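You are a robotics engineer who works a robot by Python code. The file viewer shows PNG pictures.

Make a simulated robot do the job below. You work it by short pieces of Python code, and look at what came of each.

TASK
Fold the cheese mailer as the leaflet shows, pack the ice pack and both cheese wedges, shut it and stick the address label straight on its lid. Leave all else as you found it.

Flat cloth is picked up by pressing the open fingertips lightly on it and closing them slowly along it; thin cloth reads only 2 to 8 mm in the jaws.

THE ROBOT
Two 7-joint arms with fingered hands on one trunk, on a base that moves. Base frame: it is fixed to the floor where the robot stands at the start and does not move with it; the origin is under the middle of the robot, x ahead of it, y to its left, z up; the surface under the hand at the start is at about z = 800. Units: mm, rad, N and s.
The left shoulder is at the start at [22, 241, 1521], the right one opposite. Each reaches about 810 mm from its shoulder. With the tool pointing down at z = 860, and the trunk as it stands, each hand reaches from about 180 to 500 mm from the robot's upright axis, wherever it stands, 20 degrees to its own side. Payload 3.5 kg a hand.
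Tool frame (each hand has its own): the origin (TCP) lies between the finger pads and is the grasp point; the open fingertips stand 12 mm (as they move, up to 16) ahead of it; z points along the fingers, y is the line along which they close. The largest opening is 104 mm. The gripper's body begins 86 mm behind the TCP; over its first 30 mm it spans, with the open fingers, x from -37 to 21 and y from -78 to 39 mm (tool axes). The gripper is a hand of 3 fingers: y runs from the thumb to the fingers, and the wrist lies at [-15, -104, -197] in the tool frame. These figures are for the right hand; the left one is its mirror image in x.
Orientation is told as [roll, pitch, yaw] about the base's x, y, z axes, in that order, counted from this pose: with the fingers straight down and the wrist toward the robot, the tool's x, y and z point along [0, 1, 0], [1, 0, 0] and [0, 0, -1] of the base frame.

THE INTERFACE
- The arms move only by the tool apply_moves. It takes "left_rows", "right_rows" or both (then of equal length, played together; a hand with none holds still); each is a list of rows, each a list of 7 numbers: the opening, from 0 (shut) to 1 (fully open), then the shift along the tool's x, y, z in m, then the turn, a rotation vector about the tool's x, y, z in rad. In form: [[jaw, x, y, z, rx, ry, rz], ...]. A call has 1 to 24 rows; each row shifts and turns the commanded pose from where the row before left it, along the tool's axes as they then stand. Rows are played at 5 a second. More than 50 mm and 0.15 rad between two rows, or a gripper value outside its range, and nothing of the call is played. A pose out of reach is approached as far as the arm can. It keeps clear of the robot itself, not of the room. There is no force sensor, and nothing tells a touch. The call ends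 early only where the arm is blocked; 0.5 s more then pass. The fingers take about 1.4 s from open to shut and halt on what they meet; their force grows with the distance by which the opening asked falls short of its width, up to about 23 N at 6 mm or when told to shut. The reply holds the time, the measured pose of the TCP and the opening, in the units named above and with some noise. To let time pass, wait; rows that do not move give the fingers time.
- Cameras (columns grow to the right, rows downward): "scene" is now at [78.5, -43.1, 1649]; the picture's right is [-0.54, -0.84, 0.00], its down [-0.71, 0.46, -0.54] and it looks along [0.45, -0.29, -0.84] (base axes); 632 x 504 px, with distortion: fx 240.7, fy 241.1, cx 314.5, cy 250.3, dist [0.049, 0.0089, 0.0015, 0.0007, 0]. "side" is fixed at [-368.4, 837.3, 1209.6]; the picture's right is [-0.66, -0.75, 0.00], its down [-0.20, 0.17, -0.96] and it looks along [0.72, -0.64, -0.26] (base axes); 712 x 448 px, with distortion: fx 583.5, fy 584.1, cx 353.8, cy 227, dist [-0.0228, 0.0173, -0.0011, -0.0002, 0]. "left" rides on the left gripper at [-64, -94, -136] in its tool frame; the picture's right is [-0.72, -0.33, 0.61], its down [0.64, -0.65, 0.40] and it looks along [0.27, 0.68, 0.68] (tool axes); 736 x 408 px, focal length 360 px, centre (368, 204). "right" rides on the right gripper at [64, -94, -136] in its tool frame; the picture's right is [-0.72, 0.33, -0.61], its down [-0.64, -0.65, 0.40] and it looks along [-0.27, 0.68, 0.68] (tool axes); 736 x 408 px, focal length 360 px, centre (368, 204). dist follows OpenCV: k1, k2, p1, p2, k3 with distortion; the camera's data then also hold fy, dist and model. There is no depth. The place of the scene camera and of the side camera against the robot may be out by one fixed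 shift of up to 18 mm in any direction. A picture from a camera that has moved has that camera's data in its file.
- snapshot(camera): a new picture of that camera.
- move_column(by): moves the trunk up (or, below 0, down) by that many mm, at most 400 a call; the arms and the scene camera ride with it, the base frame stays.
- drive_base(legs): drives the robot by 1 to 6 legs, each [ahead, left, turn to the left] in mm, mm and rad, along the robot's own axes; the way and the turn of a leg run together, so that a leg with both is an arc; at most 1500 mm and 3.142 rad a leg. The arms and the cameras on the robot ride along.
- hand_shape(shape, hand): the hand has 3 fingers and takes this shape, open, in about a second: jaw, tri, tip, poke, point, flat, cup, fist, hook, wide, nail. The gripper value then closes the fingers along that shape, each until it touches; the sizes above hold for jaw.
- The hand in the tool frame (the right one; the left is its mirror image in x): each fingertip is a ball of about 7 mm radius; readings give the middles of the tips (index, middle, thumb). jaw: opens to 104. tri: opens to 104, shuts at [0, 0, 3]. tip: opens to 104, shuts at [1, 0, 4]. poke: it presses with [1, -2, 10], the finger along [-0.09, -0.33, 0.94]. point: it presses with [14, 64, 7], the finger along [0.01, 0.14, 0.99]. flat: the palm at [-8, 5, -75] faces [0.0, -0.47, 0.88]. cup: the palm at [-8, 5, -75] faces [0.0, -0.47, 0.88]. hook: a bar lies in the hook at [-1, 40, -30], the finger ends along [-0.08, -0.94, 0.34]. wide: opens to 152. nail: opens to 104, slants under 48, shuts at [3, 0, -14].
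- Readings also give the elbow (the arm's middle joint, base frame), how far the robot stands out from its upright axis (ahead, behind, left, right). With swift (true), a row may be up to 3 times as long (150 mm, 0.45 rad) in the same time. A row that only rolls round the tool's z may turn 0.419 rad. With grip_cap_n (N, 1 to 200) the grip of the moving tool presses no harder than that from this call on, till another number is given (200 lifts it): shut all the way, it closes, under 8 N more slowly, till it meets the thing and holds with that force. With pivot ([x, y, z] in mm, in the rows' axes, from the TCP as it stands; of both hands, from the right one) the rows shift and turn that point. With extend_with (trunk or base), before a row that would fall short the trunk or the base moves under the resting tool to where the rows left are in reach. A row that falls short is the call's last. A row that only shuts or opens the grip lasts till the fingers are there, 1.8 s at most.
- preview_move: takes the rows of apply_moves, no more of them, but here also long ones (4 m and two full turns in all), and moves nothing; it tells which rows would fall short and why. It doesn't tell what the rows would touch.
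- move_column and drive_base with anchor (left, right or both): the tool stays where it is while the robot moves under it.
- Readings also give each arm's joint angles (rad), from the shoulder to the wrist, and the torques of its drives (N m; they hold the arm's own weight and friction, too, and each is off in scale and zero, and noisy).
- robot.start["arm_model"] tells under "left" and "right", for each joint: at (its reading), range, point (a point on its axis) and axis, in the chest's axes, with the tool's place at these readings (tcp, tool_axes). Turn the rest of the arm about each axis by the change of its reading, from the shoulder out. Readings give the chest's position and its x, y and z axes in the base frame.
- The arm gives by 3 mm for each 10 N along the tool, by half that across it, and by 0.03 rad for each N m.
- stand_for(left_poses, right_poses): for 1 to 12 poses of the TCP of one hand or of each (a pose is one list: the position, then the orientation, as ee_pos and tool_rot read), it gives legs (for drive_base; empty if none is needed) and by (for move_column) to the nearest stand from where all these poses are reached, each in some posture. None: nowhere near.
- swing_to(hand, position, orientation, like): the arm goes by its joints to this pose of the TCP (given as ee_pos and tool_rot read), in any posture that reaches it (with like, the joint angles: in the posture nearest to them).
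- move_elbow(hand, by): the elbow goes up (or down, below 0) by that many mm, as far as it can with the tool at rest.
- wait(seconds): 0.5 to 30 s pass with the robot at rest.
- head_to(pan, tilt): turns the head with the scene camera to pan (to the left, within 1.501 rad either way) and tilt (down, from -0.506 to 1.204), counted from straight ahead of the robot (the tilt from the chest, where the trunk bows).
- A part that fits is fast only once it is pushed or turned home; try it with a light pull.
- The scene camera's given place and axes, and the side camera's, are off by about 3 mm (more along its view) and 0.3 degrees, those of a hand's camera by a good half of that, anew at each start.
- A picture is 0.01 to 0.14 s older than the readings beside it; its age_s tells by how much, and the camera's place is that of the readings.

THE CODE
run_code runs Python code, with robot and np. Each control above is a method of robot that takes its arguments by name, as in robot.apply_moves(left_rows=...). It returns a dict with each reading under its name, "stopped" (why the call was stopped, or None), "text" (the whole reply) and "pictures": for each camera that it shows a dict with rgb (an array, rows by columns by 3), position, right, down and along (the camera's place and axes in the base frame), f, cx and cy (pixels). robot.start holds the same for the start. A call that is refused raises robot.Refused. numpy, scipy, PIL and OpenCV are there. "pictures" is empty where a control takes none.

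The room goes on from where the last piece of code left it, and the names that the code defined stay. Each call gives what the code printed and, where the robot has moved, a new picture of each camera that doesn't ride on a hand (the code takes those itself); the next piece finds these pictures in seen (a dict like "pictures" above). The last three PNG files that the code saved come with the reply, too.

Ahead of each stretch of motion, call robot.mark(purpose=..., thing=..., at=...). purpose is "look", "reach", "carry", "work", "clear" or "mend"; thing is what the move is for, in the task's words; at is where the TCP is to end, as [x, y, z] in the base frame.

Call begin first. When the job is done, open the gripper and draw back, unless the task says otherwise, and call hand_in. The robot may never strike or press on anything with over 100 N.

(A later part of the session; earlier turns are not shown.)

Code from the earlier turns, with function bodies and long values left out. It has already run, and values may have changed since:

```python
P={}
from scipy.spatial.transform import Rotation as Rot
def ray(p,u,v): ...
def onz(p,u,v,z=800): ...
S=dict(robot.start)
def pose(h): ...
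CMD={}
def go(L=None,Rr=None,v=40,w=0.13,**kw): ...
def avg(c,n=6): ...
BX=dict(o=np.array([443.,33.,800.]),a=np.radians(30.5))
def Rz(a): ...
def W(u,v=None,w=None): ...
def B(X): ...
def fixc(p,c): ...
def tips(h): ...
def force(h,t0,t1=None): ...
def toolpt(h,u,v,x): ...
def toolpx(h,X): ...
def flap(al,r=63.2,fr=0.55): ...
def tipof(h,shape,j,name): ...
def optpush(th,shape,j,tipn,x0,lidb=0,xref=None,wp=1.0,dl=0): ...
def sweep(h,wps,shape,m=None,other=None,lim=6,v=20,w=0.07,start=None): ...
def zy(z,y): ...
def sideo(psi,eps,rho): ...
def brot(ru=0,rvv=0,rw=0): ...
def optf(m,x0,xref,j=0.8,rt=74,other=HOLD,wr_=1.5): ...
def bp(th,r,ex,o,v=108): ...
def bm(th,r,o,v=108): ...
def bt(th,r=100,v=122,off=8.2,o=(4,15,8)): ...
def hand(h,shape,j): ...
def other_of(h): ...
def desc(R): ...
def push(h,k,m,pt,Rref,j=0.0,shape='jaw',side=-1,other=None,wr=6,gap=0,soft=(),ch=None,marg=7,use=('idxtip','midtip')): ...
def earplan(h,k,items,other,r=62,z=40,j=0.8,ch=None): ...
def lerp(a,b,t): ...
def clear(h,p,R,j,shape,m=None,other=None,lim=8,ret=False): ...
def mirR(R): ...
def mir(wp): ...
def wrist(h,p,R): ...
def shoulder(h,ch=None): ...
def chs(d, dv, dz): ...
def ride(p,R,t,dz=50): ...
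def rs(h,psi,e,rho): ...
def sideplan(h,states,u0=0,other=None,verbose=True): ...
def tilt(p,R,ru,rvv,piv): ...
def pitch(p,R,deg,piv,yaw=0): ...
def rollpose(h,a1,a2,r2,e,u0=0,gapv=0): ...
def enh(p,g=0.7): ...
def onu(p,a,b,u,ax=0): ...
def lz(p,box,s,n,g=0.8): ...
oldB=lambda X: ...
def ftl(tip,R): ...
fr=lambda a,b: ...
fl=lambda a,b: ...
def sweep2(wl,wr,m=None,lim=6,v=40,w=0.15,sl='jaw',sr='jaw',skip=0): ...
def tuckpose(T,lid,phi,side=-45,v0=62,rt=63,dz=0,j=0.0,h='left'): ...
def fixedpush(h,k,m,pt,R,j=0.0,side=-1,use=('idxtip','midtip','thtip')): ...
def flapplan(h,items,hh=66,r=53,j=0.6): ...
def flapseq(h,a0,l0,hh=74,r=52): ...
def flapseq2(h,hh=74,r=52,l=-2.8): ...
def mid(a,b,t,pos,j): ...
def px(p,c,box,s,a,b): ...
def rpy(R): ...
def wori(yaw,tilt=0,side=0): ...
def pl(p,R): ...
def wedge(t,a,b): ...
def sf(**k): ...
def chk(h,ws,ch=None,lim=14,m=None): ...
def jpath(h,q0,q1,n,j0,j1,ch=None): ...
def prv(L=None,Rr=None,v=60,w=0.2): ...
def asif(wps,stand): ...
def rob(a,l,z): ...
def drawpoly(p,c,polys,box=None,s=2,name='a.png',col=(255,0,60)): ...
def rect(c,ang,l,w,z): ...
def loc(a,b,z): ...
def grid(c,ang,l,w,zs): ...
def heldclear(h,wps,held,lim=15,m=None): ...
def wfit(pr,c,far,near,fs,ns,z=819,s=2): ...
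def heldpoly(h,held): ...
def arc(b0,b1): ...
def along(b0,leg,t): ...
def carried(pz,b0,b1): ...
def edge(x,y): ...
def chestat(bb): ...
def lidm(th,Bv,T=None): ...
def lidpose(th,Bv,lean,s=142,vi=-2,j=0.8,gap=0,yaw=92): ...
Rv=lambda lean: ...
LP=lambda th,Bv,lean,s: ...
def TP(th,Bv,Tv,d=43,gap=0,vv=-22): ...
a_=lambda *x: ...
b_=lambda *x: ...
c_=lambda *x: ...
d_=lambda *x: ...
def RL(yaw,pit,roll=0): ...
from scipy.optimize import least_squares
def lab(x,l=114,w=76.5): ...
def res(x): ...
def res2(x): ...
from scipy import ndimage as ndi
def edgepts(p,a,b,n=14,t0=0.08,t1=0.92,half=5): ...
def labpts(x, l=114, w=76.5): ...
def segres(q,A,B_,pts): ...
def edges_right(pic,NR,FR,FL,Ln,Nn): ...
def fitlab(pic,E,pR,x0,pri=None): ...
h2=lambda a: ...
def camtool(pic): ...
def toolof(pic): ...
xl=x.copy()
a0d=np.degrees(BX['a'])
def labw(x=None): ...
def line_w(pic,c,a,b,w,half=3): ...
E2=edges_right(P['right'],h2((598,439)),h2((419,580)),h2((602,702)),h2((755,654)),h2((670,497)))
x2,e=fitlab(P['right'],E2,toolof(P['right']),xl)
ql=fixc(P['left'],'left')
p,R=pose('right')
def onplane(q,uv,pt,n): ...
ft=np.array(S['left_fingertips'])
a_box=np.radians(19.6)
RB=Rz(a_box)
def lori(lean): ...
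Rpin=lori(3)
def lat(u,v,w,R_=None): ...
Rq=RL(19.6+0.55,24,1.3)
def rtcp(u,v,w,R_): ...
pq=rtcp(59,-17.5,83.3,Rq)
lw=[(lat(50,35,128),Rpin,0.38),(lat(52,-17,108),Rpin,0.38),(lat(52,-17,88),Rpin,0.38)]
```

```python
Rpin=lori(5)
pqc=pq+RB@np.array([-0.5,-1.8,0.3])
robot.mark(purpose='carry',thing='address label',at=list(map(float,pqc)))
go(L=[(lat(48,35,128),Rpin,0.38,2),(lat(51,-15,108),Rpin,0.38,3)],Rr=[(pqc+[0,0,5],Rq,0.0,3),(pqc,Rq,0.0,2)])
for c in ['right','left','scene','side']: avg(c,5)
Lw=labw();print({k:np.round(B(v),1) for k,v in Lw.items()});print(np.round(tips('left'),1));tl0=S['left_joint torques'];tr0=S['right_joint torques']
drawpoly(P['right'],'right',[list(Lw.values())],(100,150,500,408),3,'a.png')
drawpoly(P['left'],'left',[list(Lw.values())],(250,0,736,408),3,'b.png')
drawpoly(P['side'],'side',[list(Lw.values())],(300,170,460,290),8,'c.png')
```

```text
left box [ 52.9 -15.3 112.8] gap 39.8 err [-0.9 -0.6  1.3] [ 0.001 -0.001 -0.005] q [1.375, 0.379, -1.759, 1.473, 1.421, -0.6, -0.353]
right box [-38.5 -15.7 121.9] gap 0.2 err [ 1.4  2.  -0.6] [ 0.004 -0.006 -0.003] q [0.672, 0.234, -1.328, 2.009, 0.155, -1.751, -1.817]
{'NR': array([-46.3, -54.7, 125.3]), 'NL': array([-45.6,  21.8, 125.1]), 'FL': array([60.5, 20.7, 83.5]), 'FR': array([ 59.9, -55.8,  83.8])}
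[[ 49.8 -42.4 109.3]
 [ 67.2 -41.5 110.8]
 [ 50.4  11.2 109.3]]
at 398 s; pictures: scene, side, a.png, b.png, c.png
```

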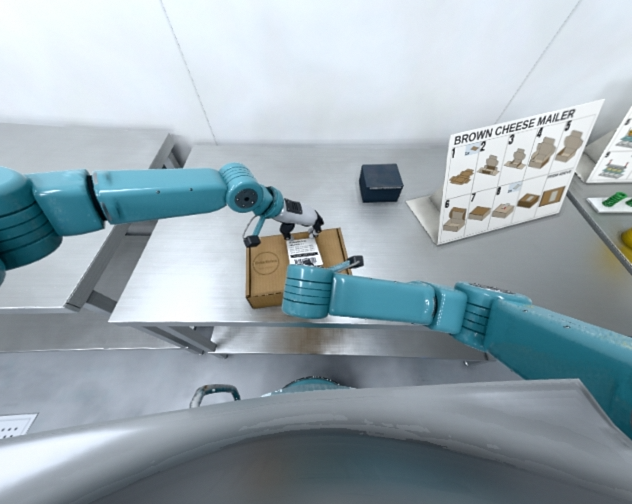

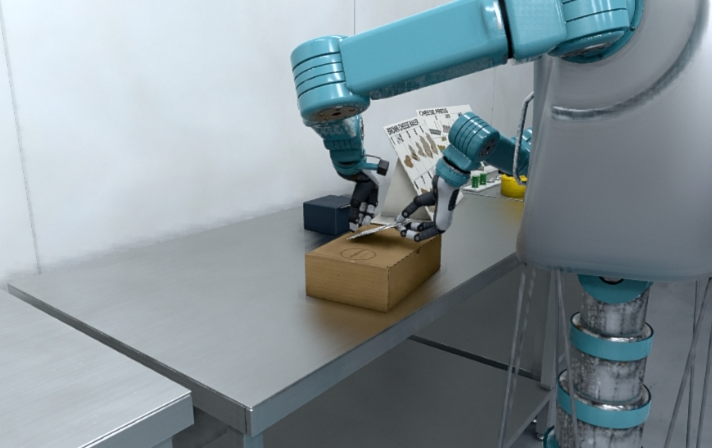

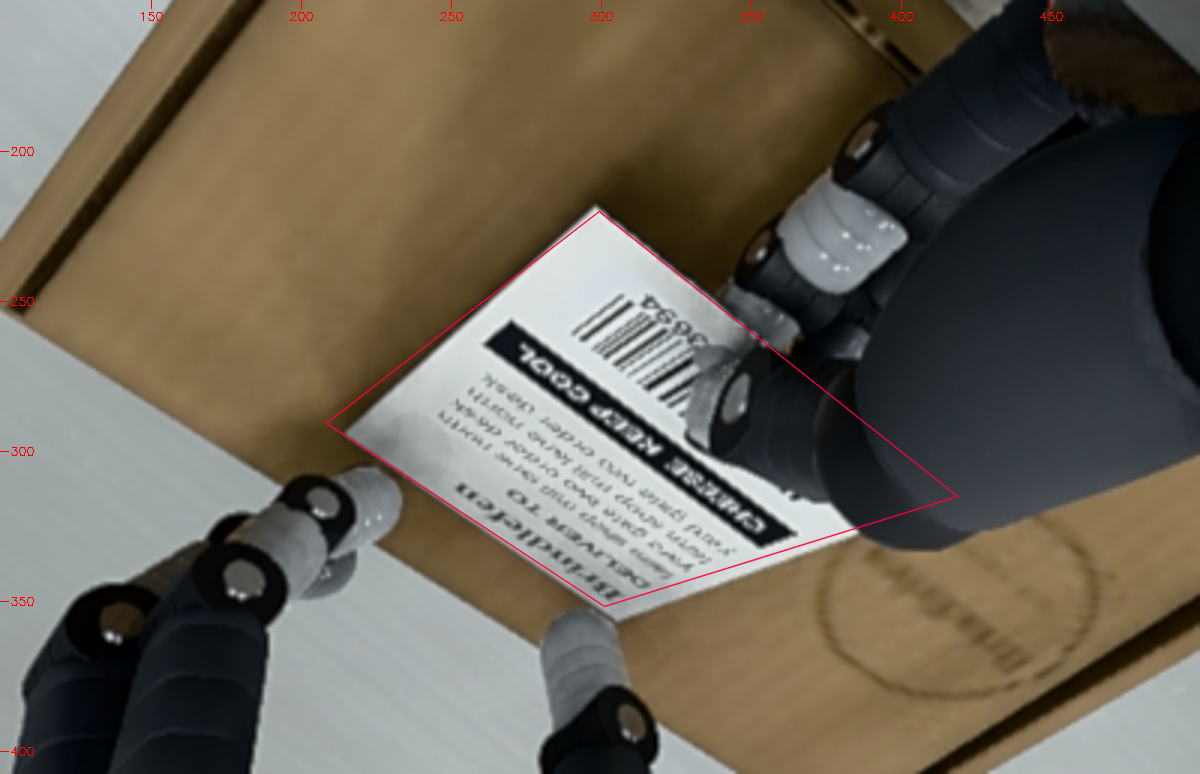

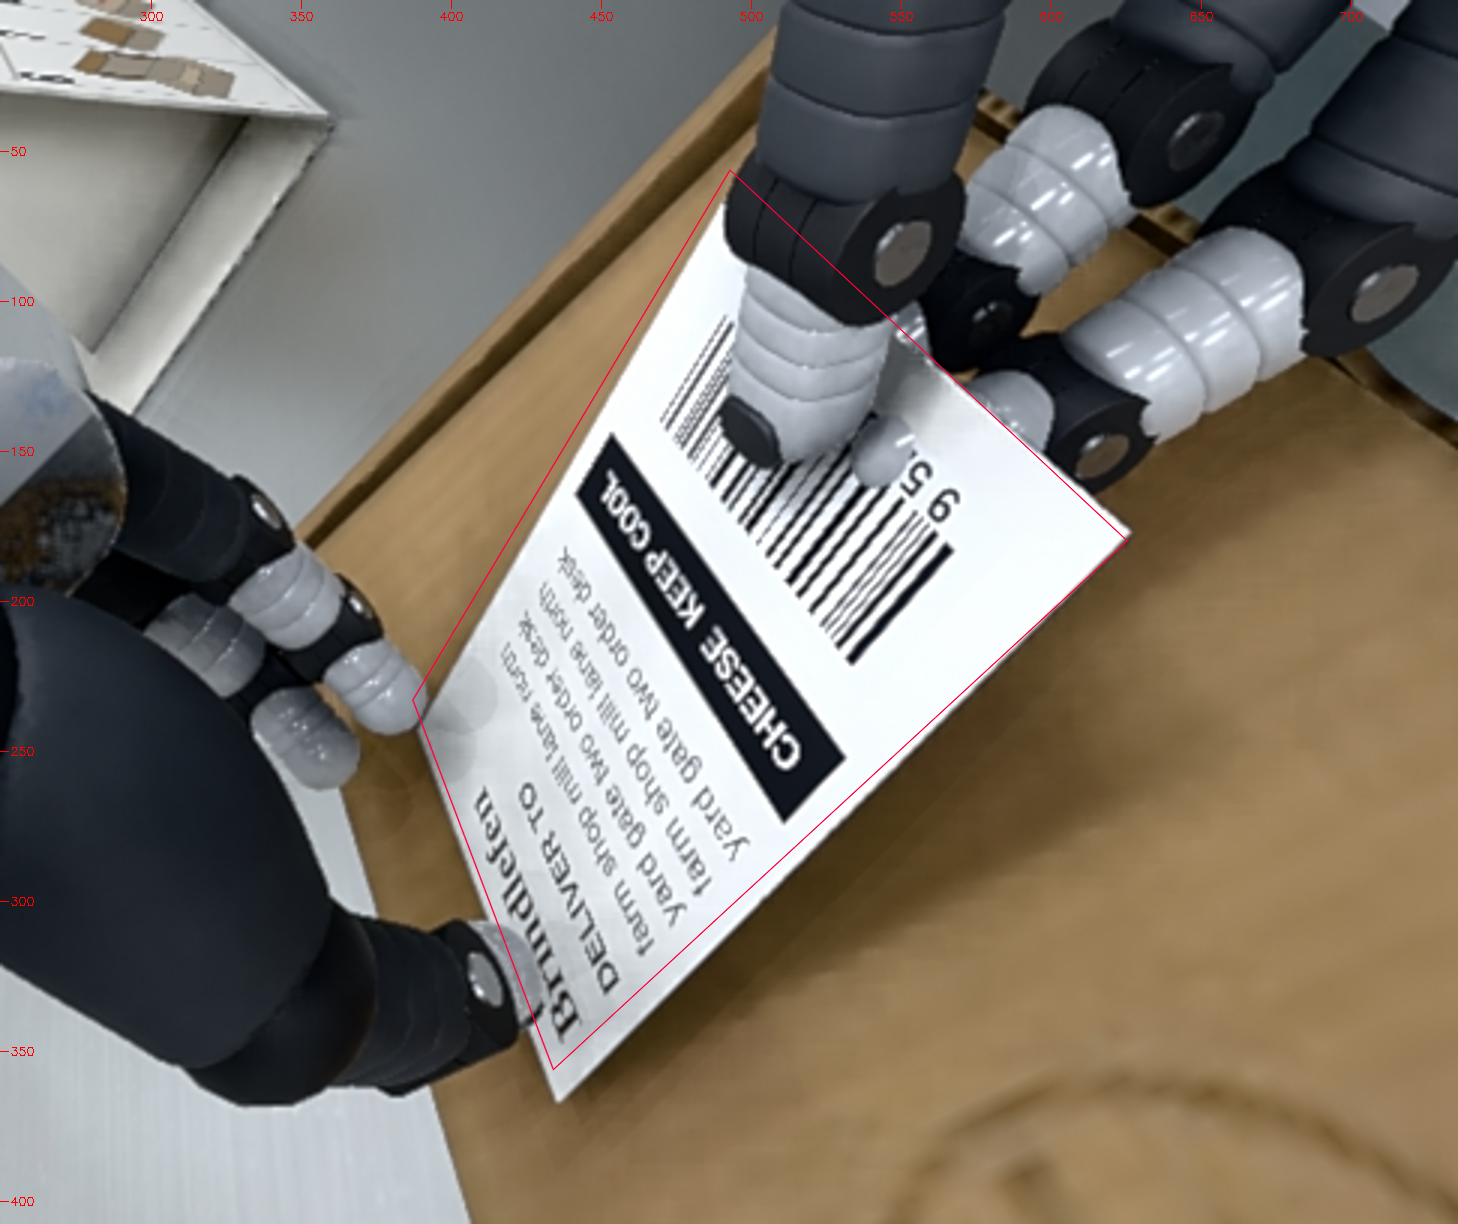

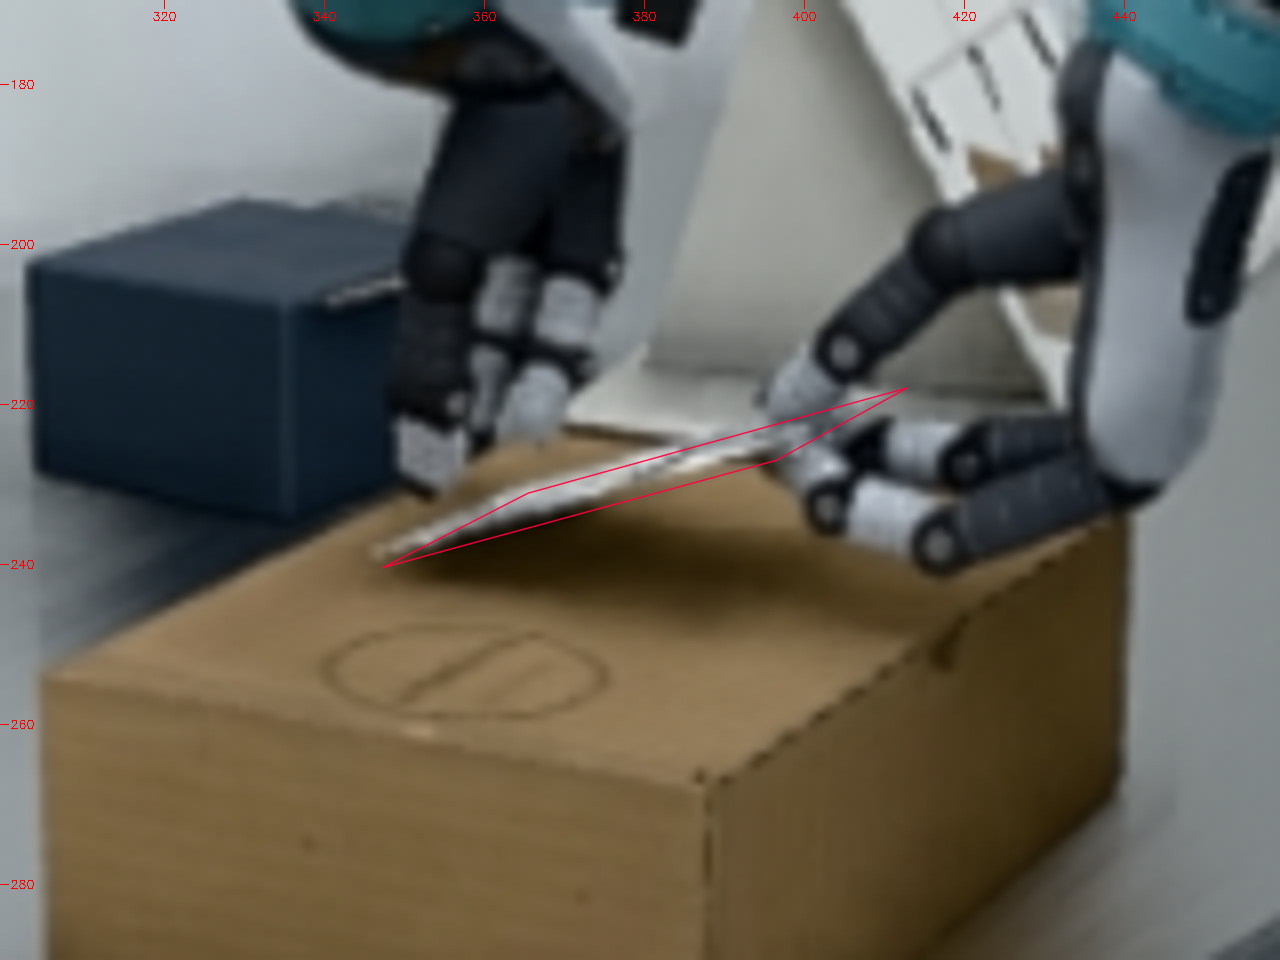

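```python
def edgepts(p,a,b,n=14,t0=0.08,t1=0.92,half=2.5):
    g=p['rgb'].astype(float)[...,2]
    a=np.array(a,float);b=np.array(b,float);d=(b-a)/np.linalg.norm(b-a);nn=np.array([-d[1],d[0]]);out=[]
    s=np.arange(-half-1,half+1.01,0.1)
    for t in np.linspace(t0,t1,n):
        c=a+(b-a)*t
        pr_=np.mean([ndi.map_coordinates(g,[(c[1]+s*nn[1]+k*d[1]),(c[0]+s*nn[0]+k*d[0])],order=1) for k in(-1.5,-.75,0,.75,1.5)],0)
        gr=np.abs(ndi.gaussian_filter1d(pr_,5,order=1,mode='nearest'));i=np.argmax(gr[10:-10])+10;out.append(c+s[i]*nn)
    return np.array(out)
cr=lambda a:np.array(a)/3+[100,150]-.5
cl_=lambda a:np.array(a)/3+[250,0]-.5
pr,pl=P['right'],P['left']
ER=[('NR','FR',edgepts(pr,cr((596,205)),cr((345,431)))),('FR','FL',edgepts(pr,cr((400,469)),cr((600,608)))),('FL','NL',edgepts(pr,cr((622,622)),cr((856,535)))),('NR','NL',edgepts(pr,cr((596,205)),cr((700,290)),n=8))]
EL=[('NR','FR',edgepts(pl,cl_((722,207)),cl_((428,708)))),('FR','FL',edgepts(pl,cl_((420,738)),cl_((484,910)))),('FR','FL',edgepts(pl,cl_((532,1035)),cl_((558,1100)),n=5)),('FL','NL',edgepts(pl,cl_((558,1102)),cl_((1131,532)))),('NR','NL',edgepts(pl,cl_((1131,532)),cl_((1040,452)),n=8))]
def labB(x,l=114,w=76.5):
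    # far edge centre (box u,v,w), yaw,pitch,roll deg
    Rr_=Rot.from_euler('ZYX',x[3:6],degrees=True).as_matrix();f=lambda a,b:W(np.array(x[:3])+Rr_@np.array([a,b,0]))
    return dict(NR=f(-l,-w/2),NL=f(-l,w/2),FL=f(0,w/2),FR=f(0,-w/2))
def fitB(sets,x0,fixed={}):
    fr=[i for i in range(6) if i not in fixed]
    def full(y):
        x=np.array(x0,float);x[fr]=y
        for k,v in fixed.items():x[k]=v
        return x
    def res(y):
        L_=labB(full(y));return np.concatenate([segres(fixc(pic,c),L_[a],L_[b],pts) for pic,c,E in sets for a,b,pts in E])
    r=least_squares(res,np.array(x0,float)[fr],loss='soft_l1',f_scale=0.3);return np.round(full(r.x),2),round(np.sqrt(np.mean(r.fun**2)),2)
x0=[60,-17,84,0,21,0]
print('R',fitB([(pr,'right',ER)],x0));print('L',fitB([(pl,'left',EL)],x0));print('both',fitB([(pr,'right',ER),(pl,'left',EL)],x0))
def line_w2(pic,c,a,b,w):
    pts=edgepts(pic,a,b,half=3);q=fixc(pic,c);X=np.array([B(onz(q,u,v,800+w)) for u,v in pts])
    m=X.mean(0);d=np.linalg.svd(X-m)[2][0];ang=(np.degrees(np.arctan2(d[1],d[0]))+45)%90-45
    return np.round(m,1),round(ang,2),np.round(np.std((X-m)@np.array([-d[1],d[0],0])),2)
print('R hinge',line_w2(pr,'right',cr((25,320)),cr((275,478)),84),line_w2(pr,'right',cr((385,550)),cr((535,645)),84),line_w2(pr,'right',cr((660,725)),cr((735,772)),84))
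print('L hinge',line_w2(pl,'left',cl_((340,795)),cl_((382,925)),84),line_w2(pl,'left',cl_((432,1090)),cl_((470,1220)),84))
print('L right wall',line_w2(pl,'left',cl_((305,520)),cl_((750,50)),85))
```

```text
R (array([ 60.88, -13.08,  83.73,   1.98,  20.81,   2.68]), np.float64(0.08))
L (array([ 61.08, -11.53,  84.65,   2.39,  20.76,   3.03]), np.float64(0.09))
both (array([ 61.32, -12.37,  83.72,   2.39,  20.41,   2.45]), np.float64(0.45))
R hinge (array([ 82.3, -85.7,  84. ]), np.float64(-0.13), np.float64(0.04)) (array([82.5, -4.8, 84. ]), np.float64(-0.25), np.float64(0.04)) (array([83.3, 69.4, 84. ]), np.float64(-4.9), np.float64(0.69))
L hinge (array([ 84.9, -33.2,  84. ]), np.float64(-0.3), np.float64(0.03)) (array([85.2, 23.9, 84. ]), np.float64(-0.43), np.float64(0.04))
L right wall (array([  -4.9, -122.1,   85. ]), np.float64(0.56), np.float64(0.27))
at 398 s; pictures: none, as the robot has not moved
```

```python
def labT(x): return W(np.array(x[:3],float)),Rz(BX['a'])@Rot.from_euler('ZYX',x[3:6],degrees=True).as_matrix()
def retarget(xa,xb):
    pa,Ra=labT(xa);pb,Rb=labT(xb);D=Rb@Ra.T;p,R,j=CMD['right'];return (pb+D@(p-pa),D@R,j)
wq=retarget([61.2,-12.4,83.9,2.2,20.7,2.8],[61.0,-12.6,82.9,-0.35,20.7,0])
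print(B(wq[0]),B(CMD['right'][0]),clear('right',wq[0],wq[1],0.1,'jaw',lim=14))
robot.mark(purpose='carry',thing='address label',at=list(map(float,wq[0])))
go(L=[(lat(53,-12.5,98),Rpin,0.38,3)],Rr=[wq+(3,)])
for c in ['right','left']: avg(c,5)
print(np.round(tips('left'),1));tl0=S['left_joint torques'];tr0=S['right_joint torques']
Lw=labB([61.0,-12.6,82.9,-0.35,20.7,0])
drawpoly(P['right'],'right',[list(Lw.values())],(100,150,500,408),3,'a.png')
drawpoly(P['left'],'left',[list(Lw.values())],(250,0,736,408),3,'b.png')
```

```text
[-40.26616613 -13.33400766 121.57195765] [-39.95607702 -17.65670289 122.50972204] {'idx-F': 9, 'mid-lid': 10, 'mid-F': 11, 'idx-lid': 11, 'mid-T': 11, 'idx-T': 11}
left box [ 55.3 -11.9 102.6] gap 39.8 err [-0.5  0.3  1.1] [-0.001 -0.002 -0.005] q [1.354, 0.377, -1.759, 1.447, 1.431, -0.586, -0.386]
right box [-38.7 -12.5 123.5] gap 0.2 err [1.5 0.8 1.9] [ 0.002 -0.006  0.004] q [0.682, 0.187, -1.347, 1.967, 0.136, -1.806, -1.806]
[[ 52.2 -39.   99.1]
 [ 69.6 -38.1 100.7]
 [ 52.8  14.6  99. ]]
at 399 s; pictures: scene, side, a.png, b.png
```

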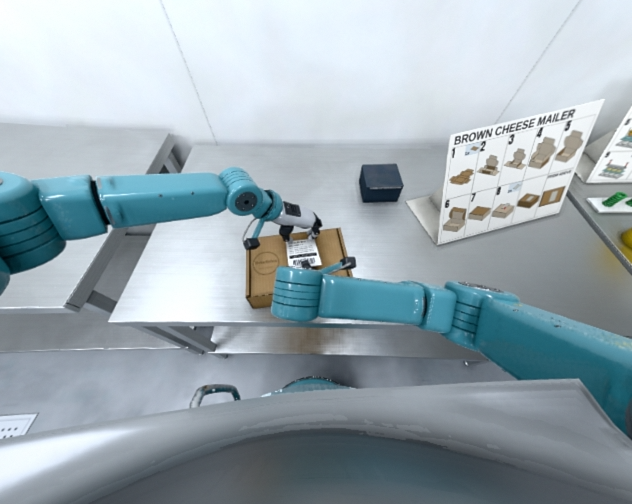

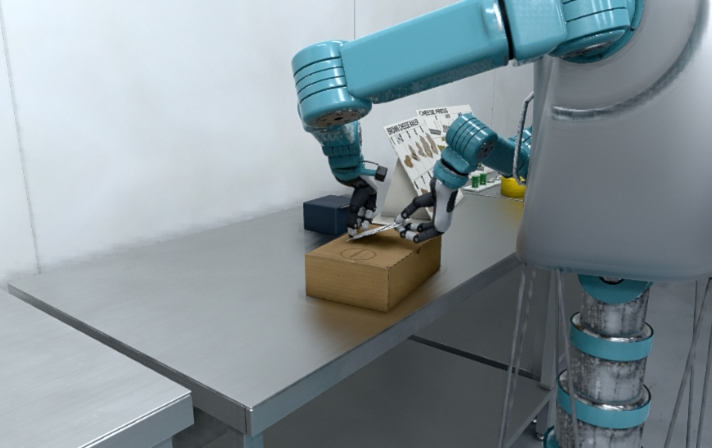

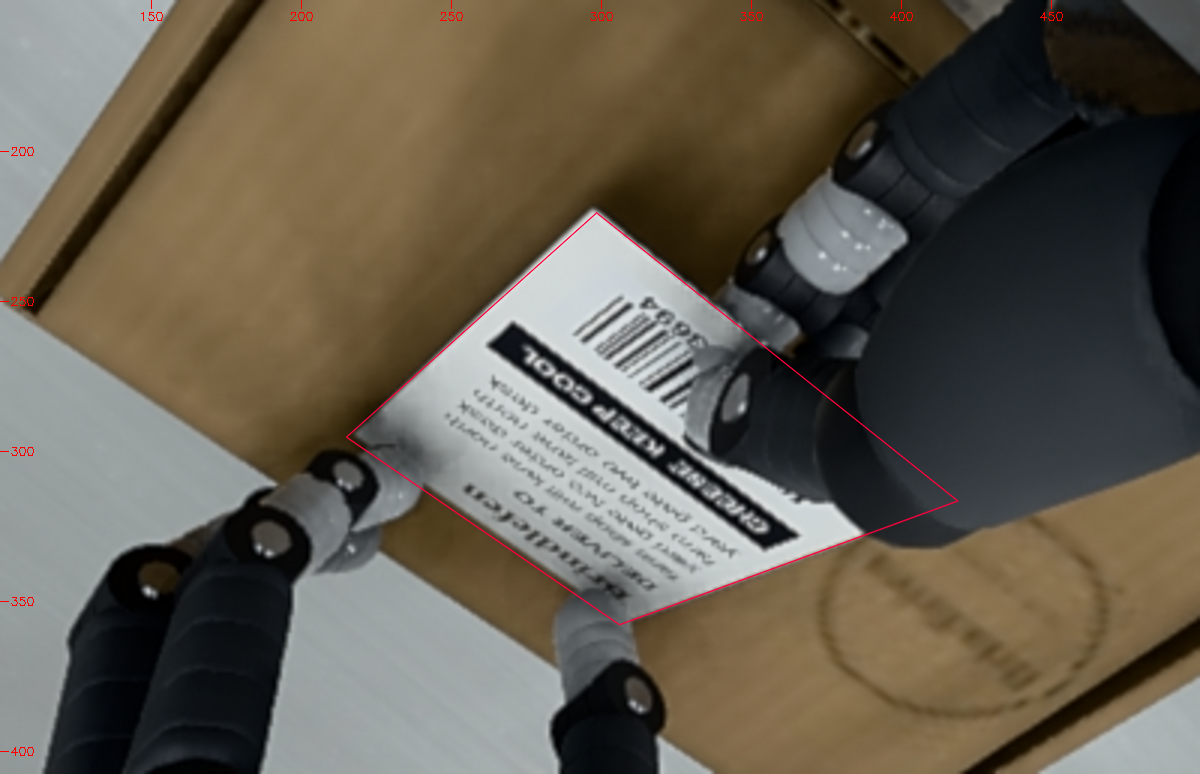

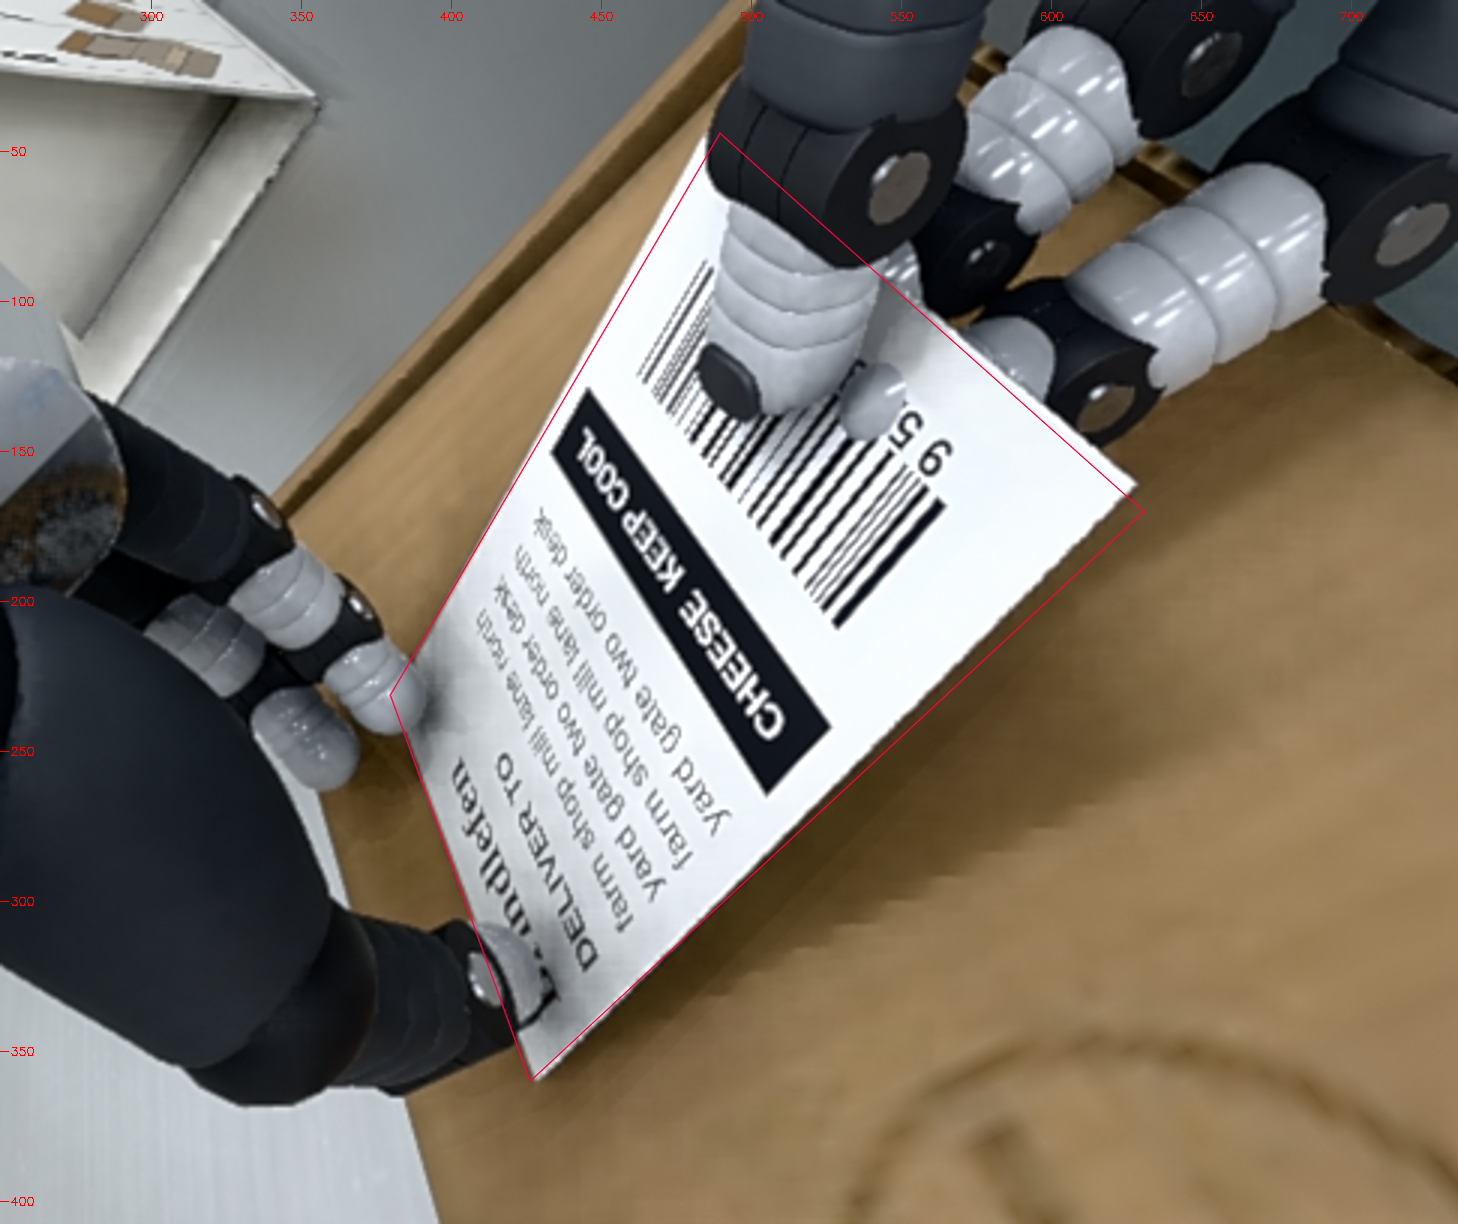

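```python
pr,pl=P['right'],P['left']
ER=[('NR','FR',edgepts(pr,cr((593,208)),cr((385,402)))),('FR','FL',edgepts(pr,cr((428,488)),cr((575,588)))),('FL','NL',edgepts(pr,cr((636,618)),cr((862,535)))),('NR','NL',edgepts(pr,cr((593,208)),cr((700,292)),n=8))]
EL=[('NR','FR',edgepts(pl,cl_((704,140)),cl_((440,610)))),('FR','FL',edgepts(pl,cl_((412,755)),cl_((472,915)))),('FL','NL',edgepts(pl,cl_((537,1081)),cl_((1137,484)))),('NR','NL',edgepts(pl,cl_((1137,484)),cl_((1045,402)),n=8))]
print('R',fitB([(pr,'right',ER)],x0));print('L',fitB([(pl,'left',EL)],x0));print('both',fitB([(pr,'right',ER),(pl,'left',EL)],x0))
print('R hinge',line_w2(pr,'right',cr((40,325)),cr((265,472)),84),line_w2(pr,'right',cr((390,556)),cr((550,660)),84))
print('L hinge',line_w2(pl,'left',cl_((320,805)),cl_((352,912)),84),line_w2(pl,'left',cl_((405,1100)),cl_((440,1220)),84))
```

```text
R (array([ 59.67, -11.86,  82.63,   0.49,  21.29,   0.65]), np.float64(0.07))
L (array([ 60.09, -11.34,  83.27,   0.99,  21.45,   0.97]), np.float64(0.09))
both (array([ 59.95, -11.86,  82.81,   0.79,  21.49,   0.63]), np.float64(0.65))
R hinge (array([ 82.5, -86.9,  84. ]), np.float64(-0.21), np.float64(0.05)) (array([82.9, -2.4, 84. ]), np.float64(-0.25), np.float64(0.04))
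L hinge (array([ 85. , -28.1,  84. ]), np.float64(-2.03), np.float64(0.43)) (array([85.1, 27.6, 84. ]), np.float64(-0.19), np.float64(0.02))
at 399 s; pictures: none, as the robot has not moved
```

```python
pp=lat(52,-12.3,85.5)
robot.mark(purpose='work',thing='address label',at=list(map(float,pp)))
go(L=[(pp,Rpin,0.38,3)])
for c in ['right','left']: avg(c,4)
print(np.round(tips('left'),1),force('left',tl0),force('right',tr0))
Lw=labB([60,-11.8,82.8,0.7,21.4,0.6])
drawpoly(P['right'],'right',[list(Lw.values())],(100,150,500,408),3,'a.png')
drawpoly(P['left'],'left',[list(Lw.values())],(250,0,736,408),3,'b.png')
```

```text
left box [ 55.4 -15.5  99.1] gap 39.5 err [ 0.6 -3.4 10.1] [-0.01  -0.011  0.002] q [1.339, 0.372, -1.752, 1.433, 1.428, -0.571, -0.398]
right box [-39.6 -12.7 122. ] gap 0.2 err [0.7 0.6 0.4] [ 0.001 -0.007  0.001] q [0.681, 0.187, -1.347, 1.965, 0.136, -1.805, -1.806]
[[ 52.6 -41.1  94.8]
 [ 69.9 -41.6  97.5]
 [ 54.2  12.4  95.5]] (array([ 5.1, -1.3, 17.8]), array([-0.15,  0.01,  0.25,  0.06, -0.37, -0.24, -0.08])) (array([ 1.5,  0.9, -1.8]), array([-0.28,  0.23,  0.37,  0.28,  0.01,  0.39, -0.12]))
at 400 s; pictures: scene, side, a.png, b.png
```

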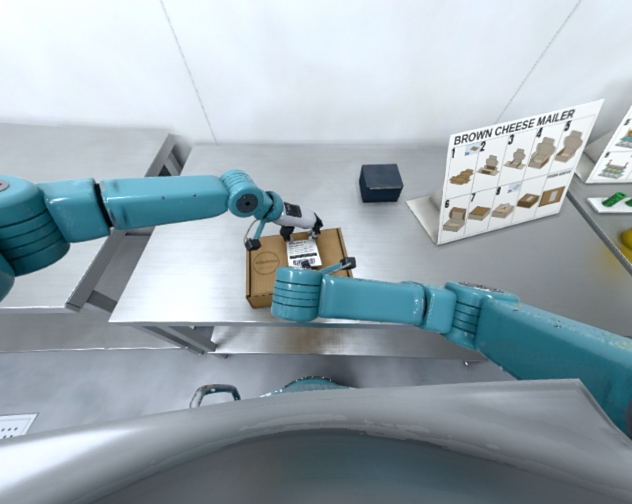

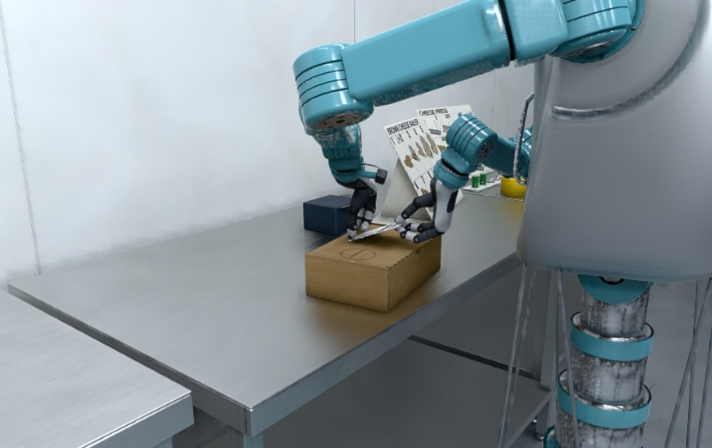

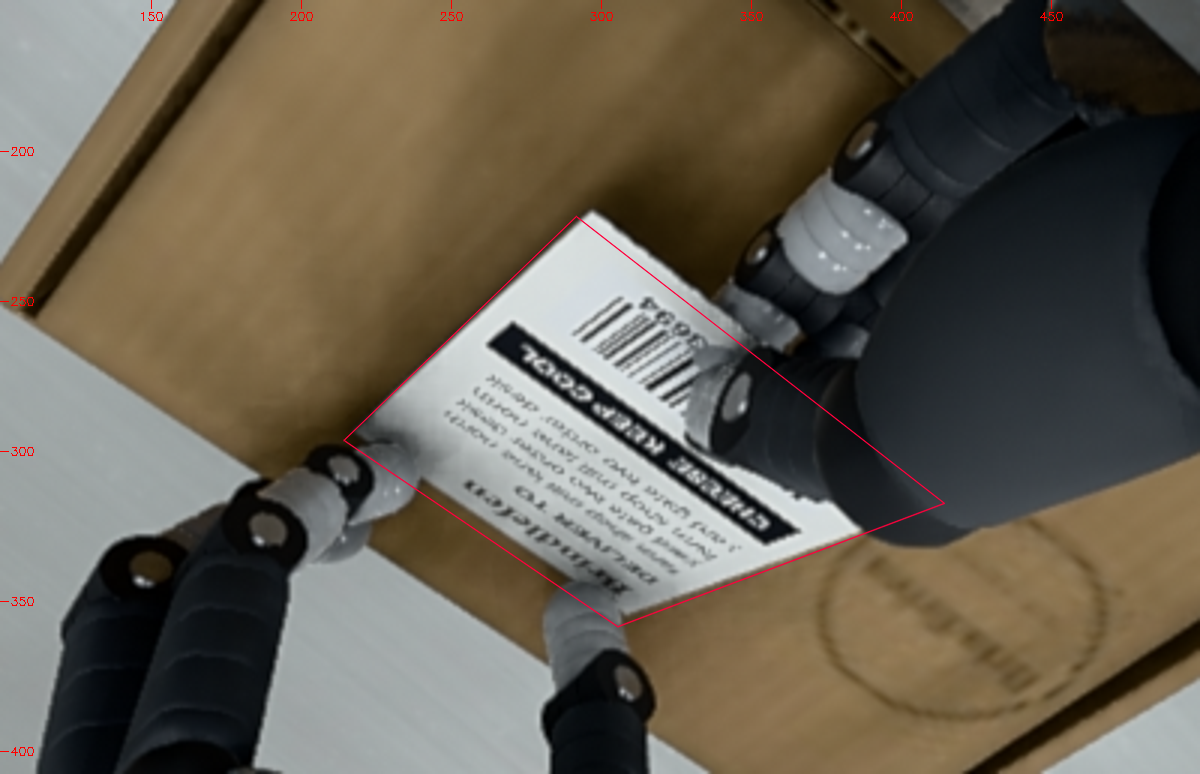

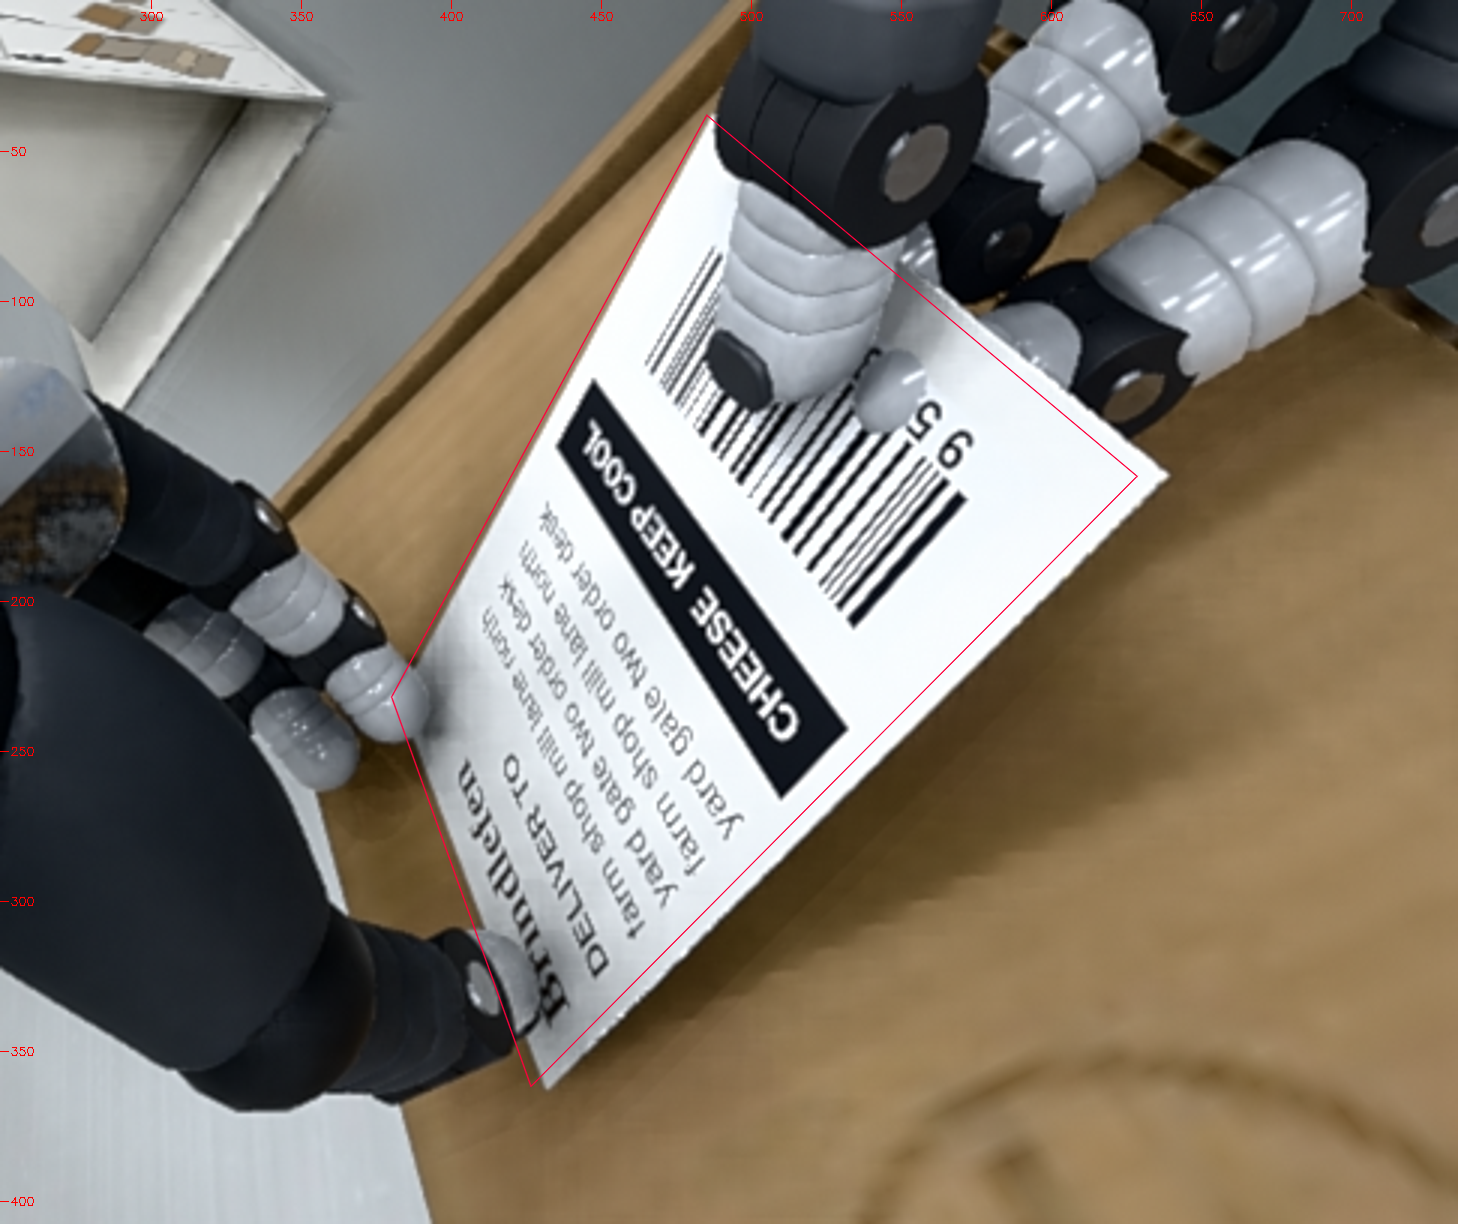

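```python
p,R,j=CMD['right']
pb=p+RB@np.array([-34,0,2])
print(clear('right',pb,R,0.2,'jaw',lim=14))
robot.mark(purpose='clear',thing='address label',at=list(map(float,pb)))
go(Rr=[(p,R,0.12,1),(p+RB@np.array([-16,0,2]),R,0.14,3),(pb,R,0.2,2)],grip_cap_n=200)
for c in ['right','left','side']: avg(c,4)
print(np.round(tips('left'),1),force('left',tl0),force('right',tr0))
Lw=labB([59,-11.8,82.8,0.3,-1,0])
drawpoly(P['right'],'right',[list(Lw.values())],(100,100,500,408),3,'a.png')
drawpoly(P['left'],'left',[list(Lw.values())],(250,0,736,408),3,'b.png')
drawpoly(P['side'],'side',[],(300,170,460,290),8,'c.png')
```

```text
{'idx-F': 12, 'mid-F': 13, 'mid-lid': 14, 'mid-T': 14}
left box [ 54.4 -14.9  96.3] gap 40.5 err [-0.5 -2.8  7.3] [-0.008 -0.007 -0.003] q [1.335, 0.372, -1.754, 1.429, 1.433, -0.572, -0.405]
right box [-74.5 -12.2 124.8] gap 20.1 err [-0.3  0.8  1.2] [ 0.002 -0.005  0.003] q [0.641, 0.194, -1.4, 2.056, 0.087, -1.876, -1.758]
[[ 52.1 -43.8  92. ]
 [ 68.7 -41.   94.6]
 [ 52.4  13.5  93.5]] (array([ 0.8,  0.7, 13.4]), array([ 0.25, -0.24, -0.22, -0.01, -0.32, -0.36,  0.01])) (array([1.4, 0.3, 0.7]), array([-0.41,  0.07,  0.47,  0.14, -0.16,  0.2 , -0.15]))
at 403 s; pictures: scene, side, a.png, b.png, c.png
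```

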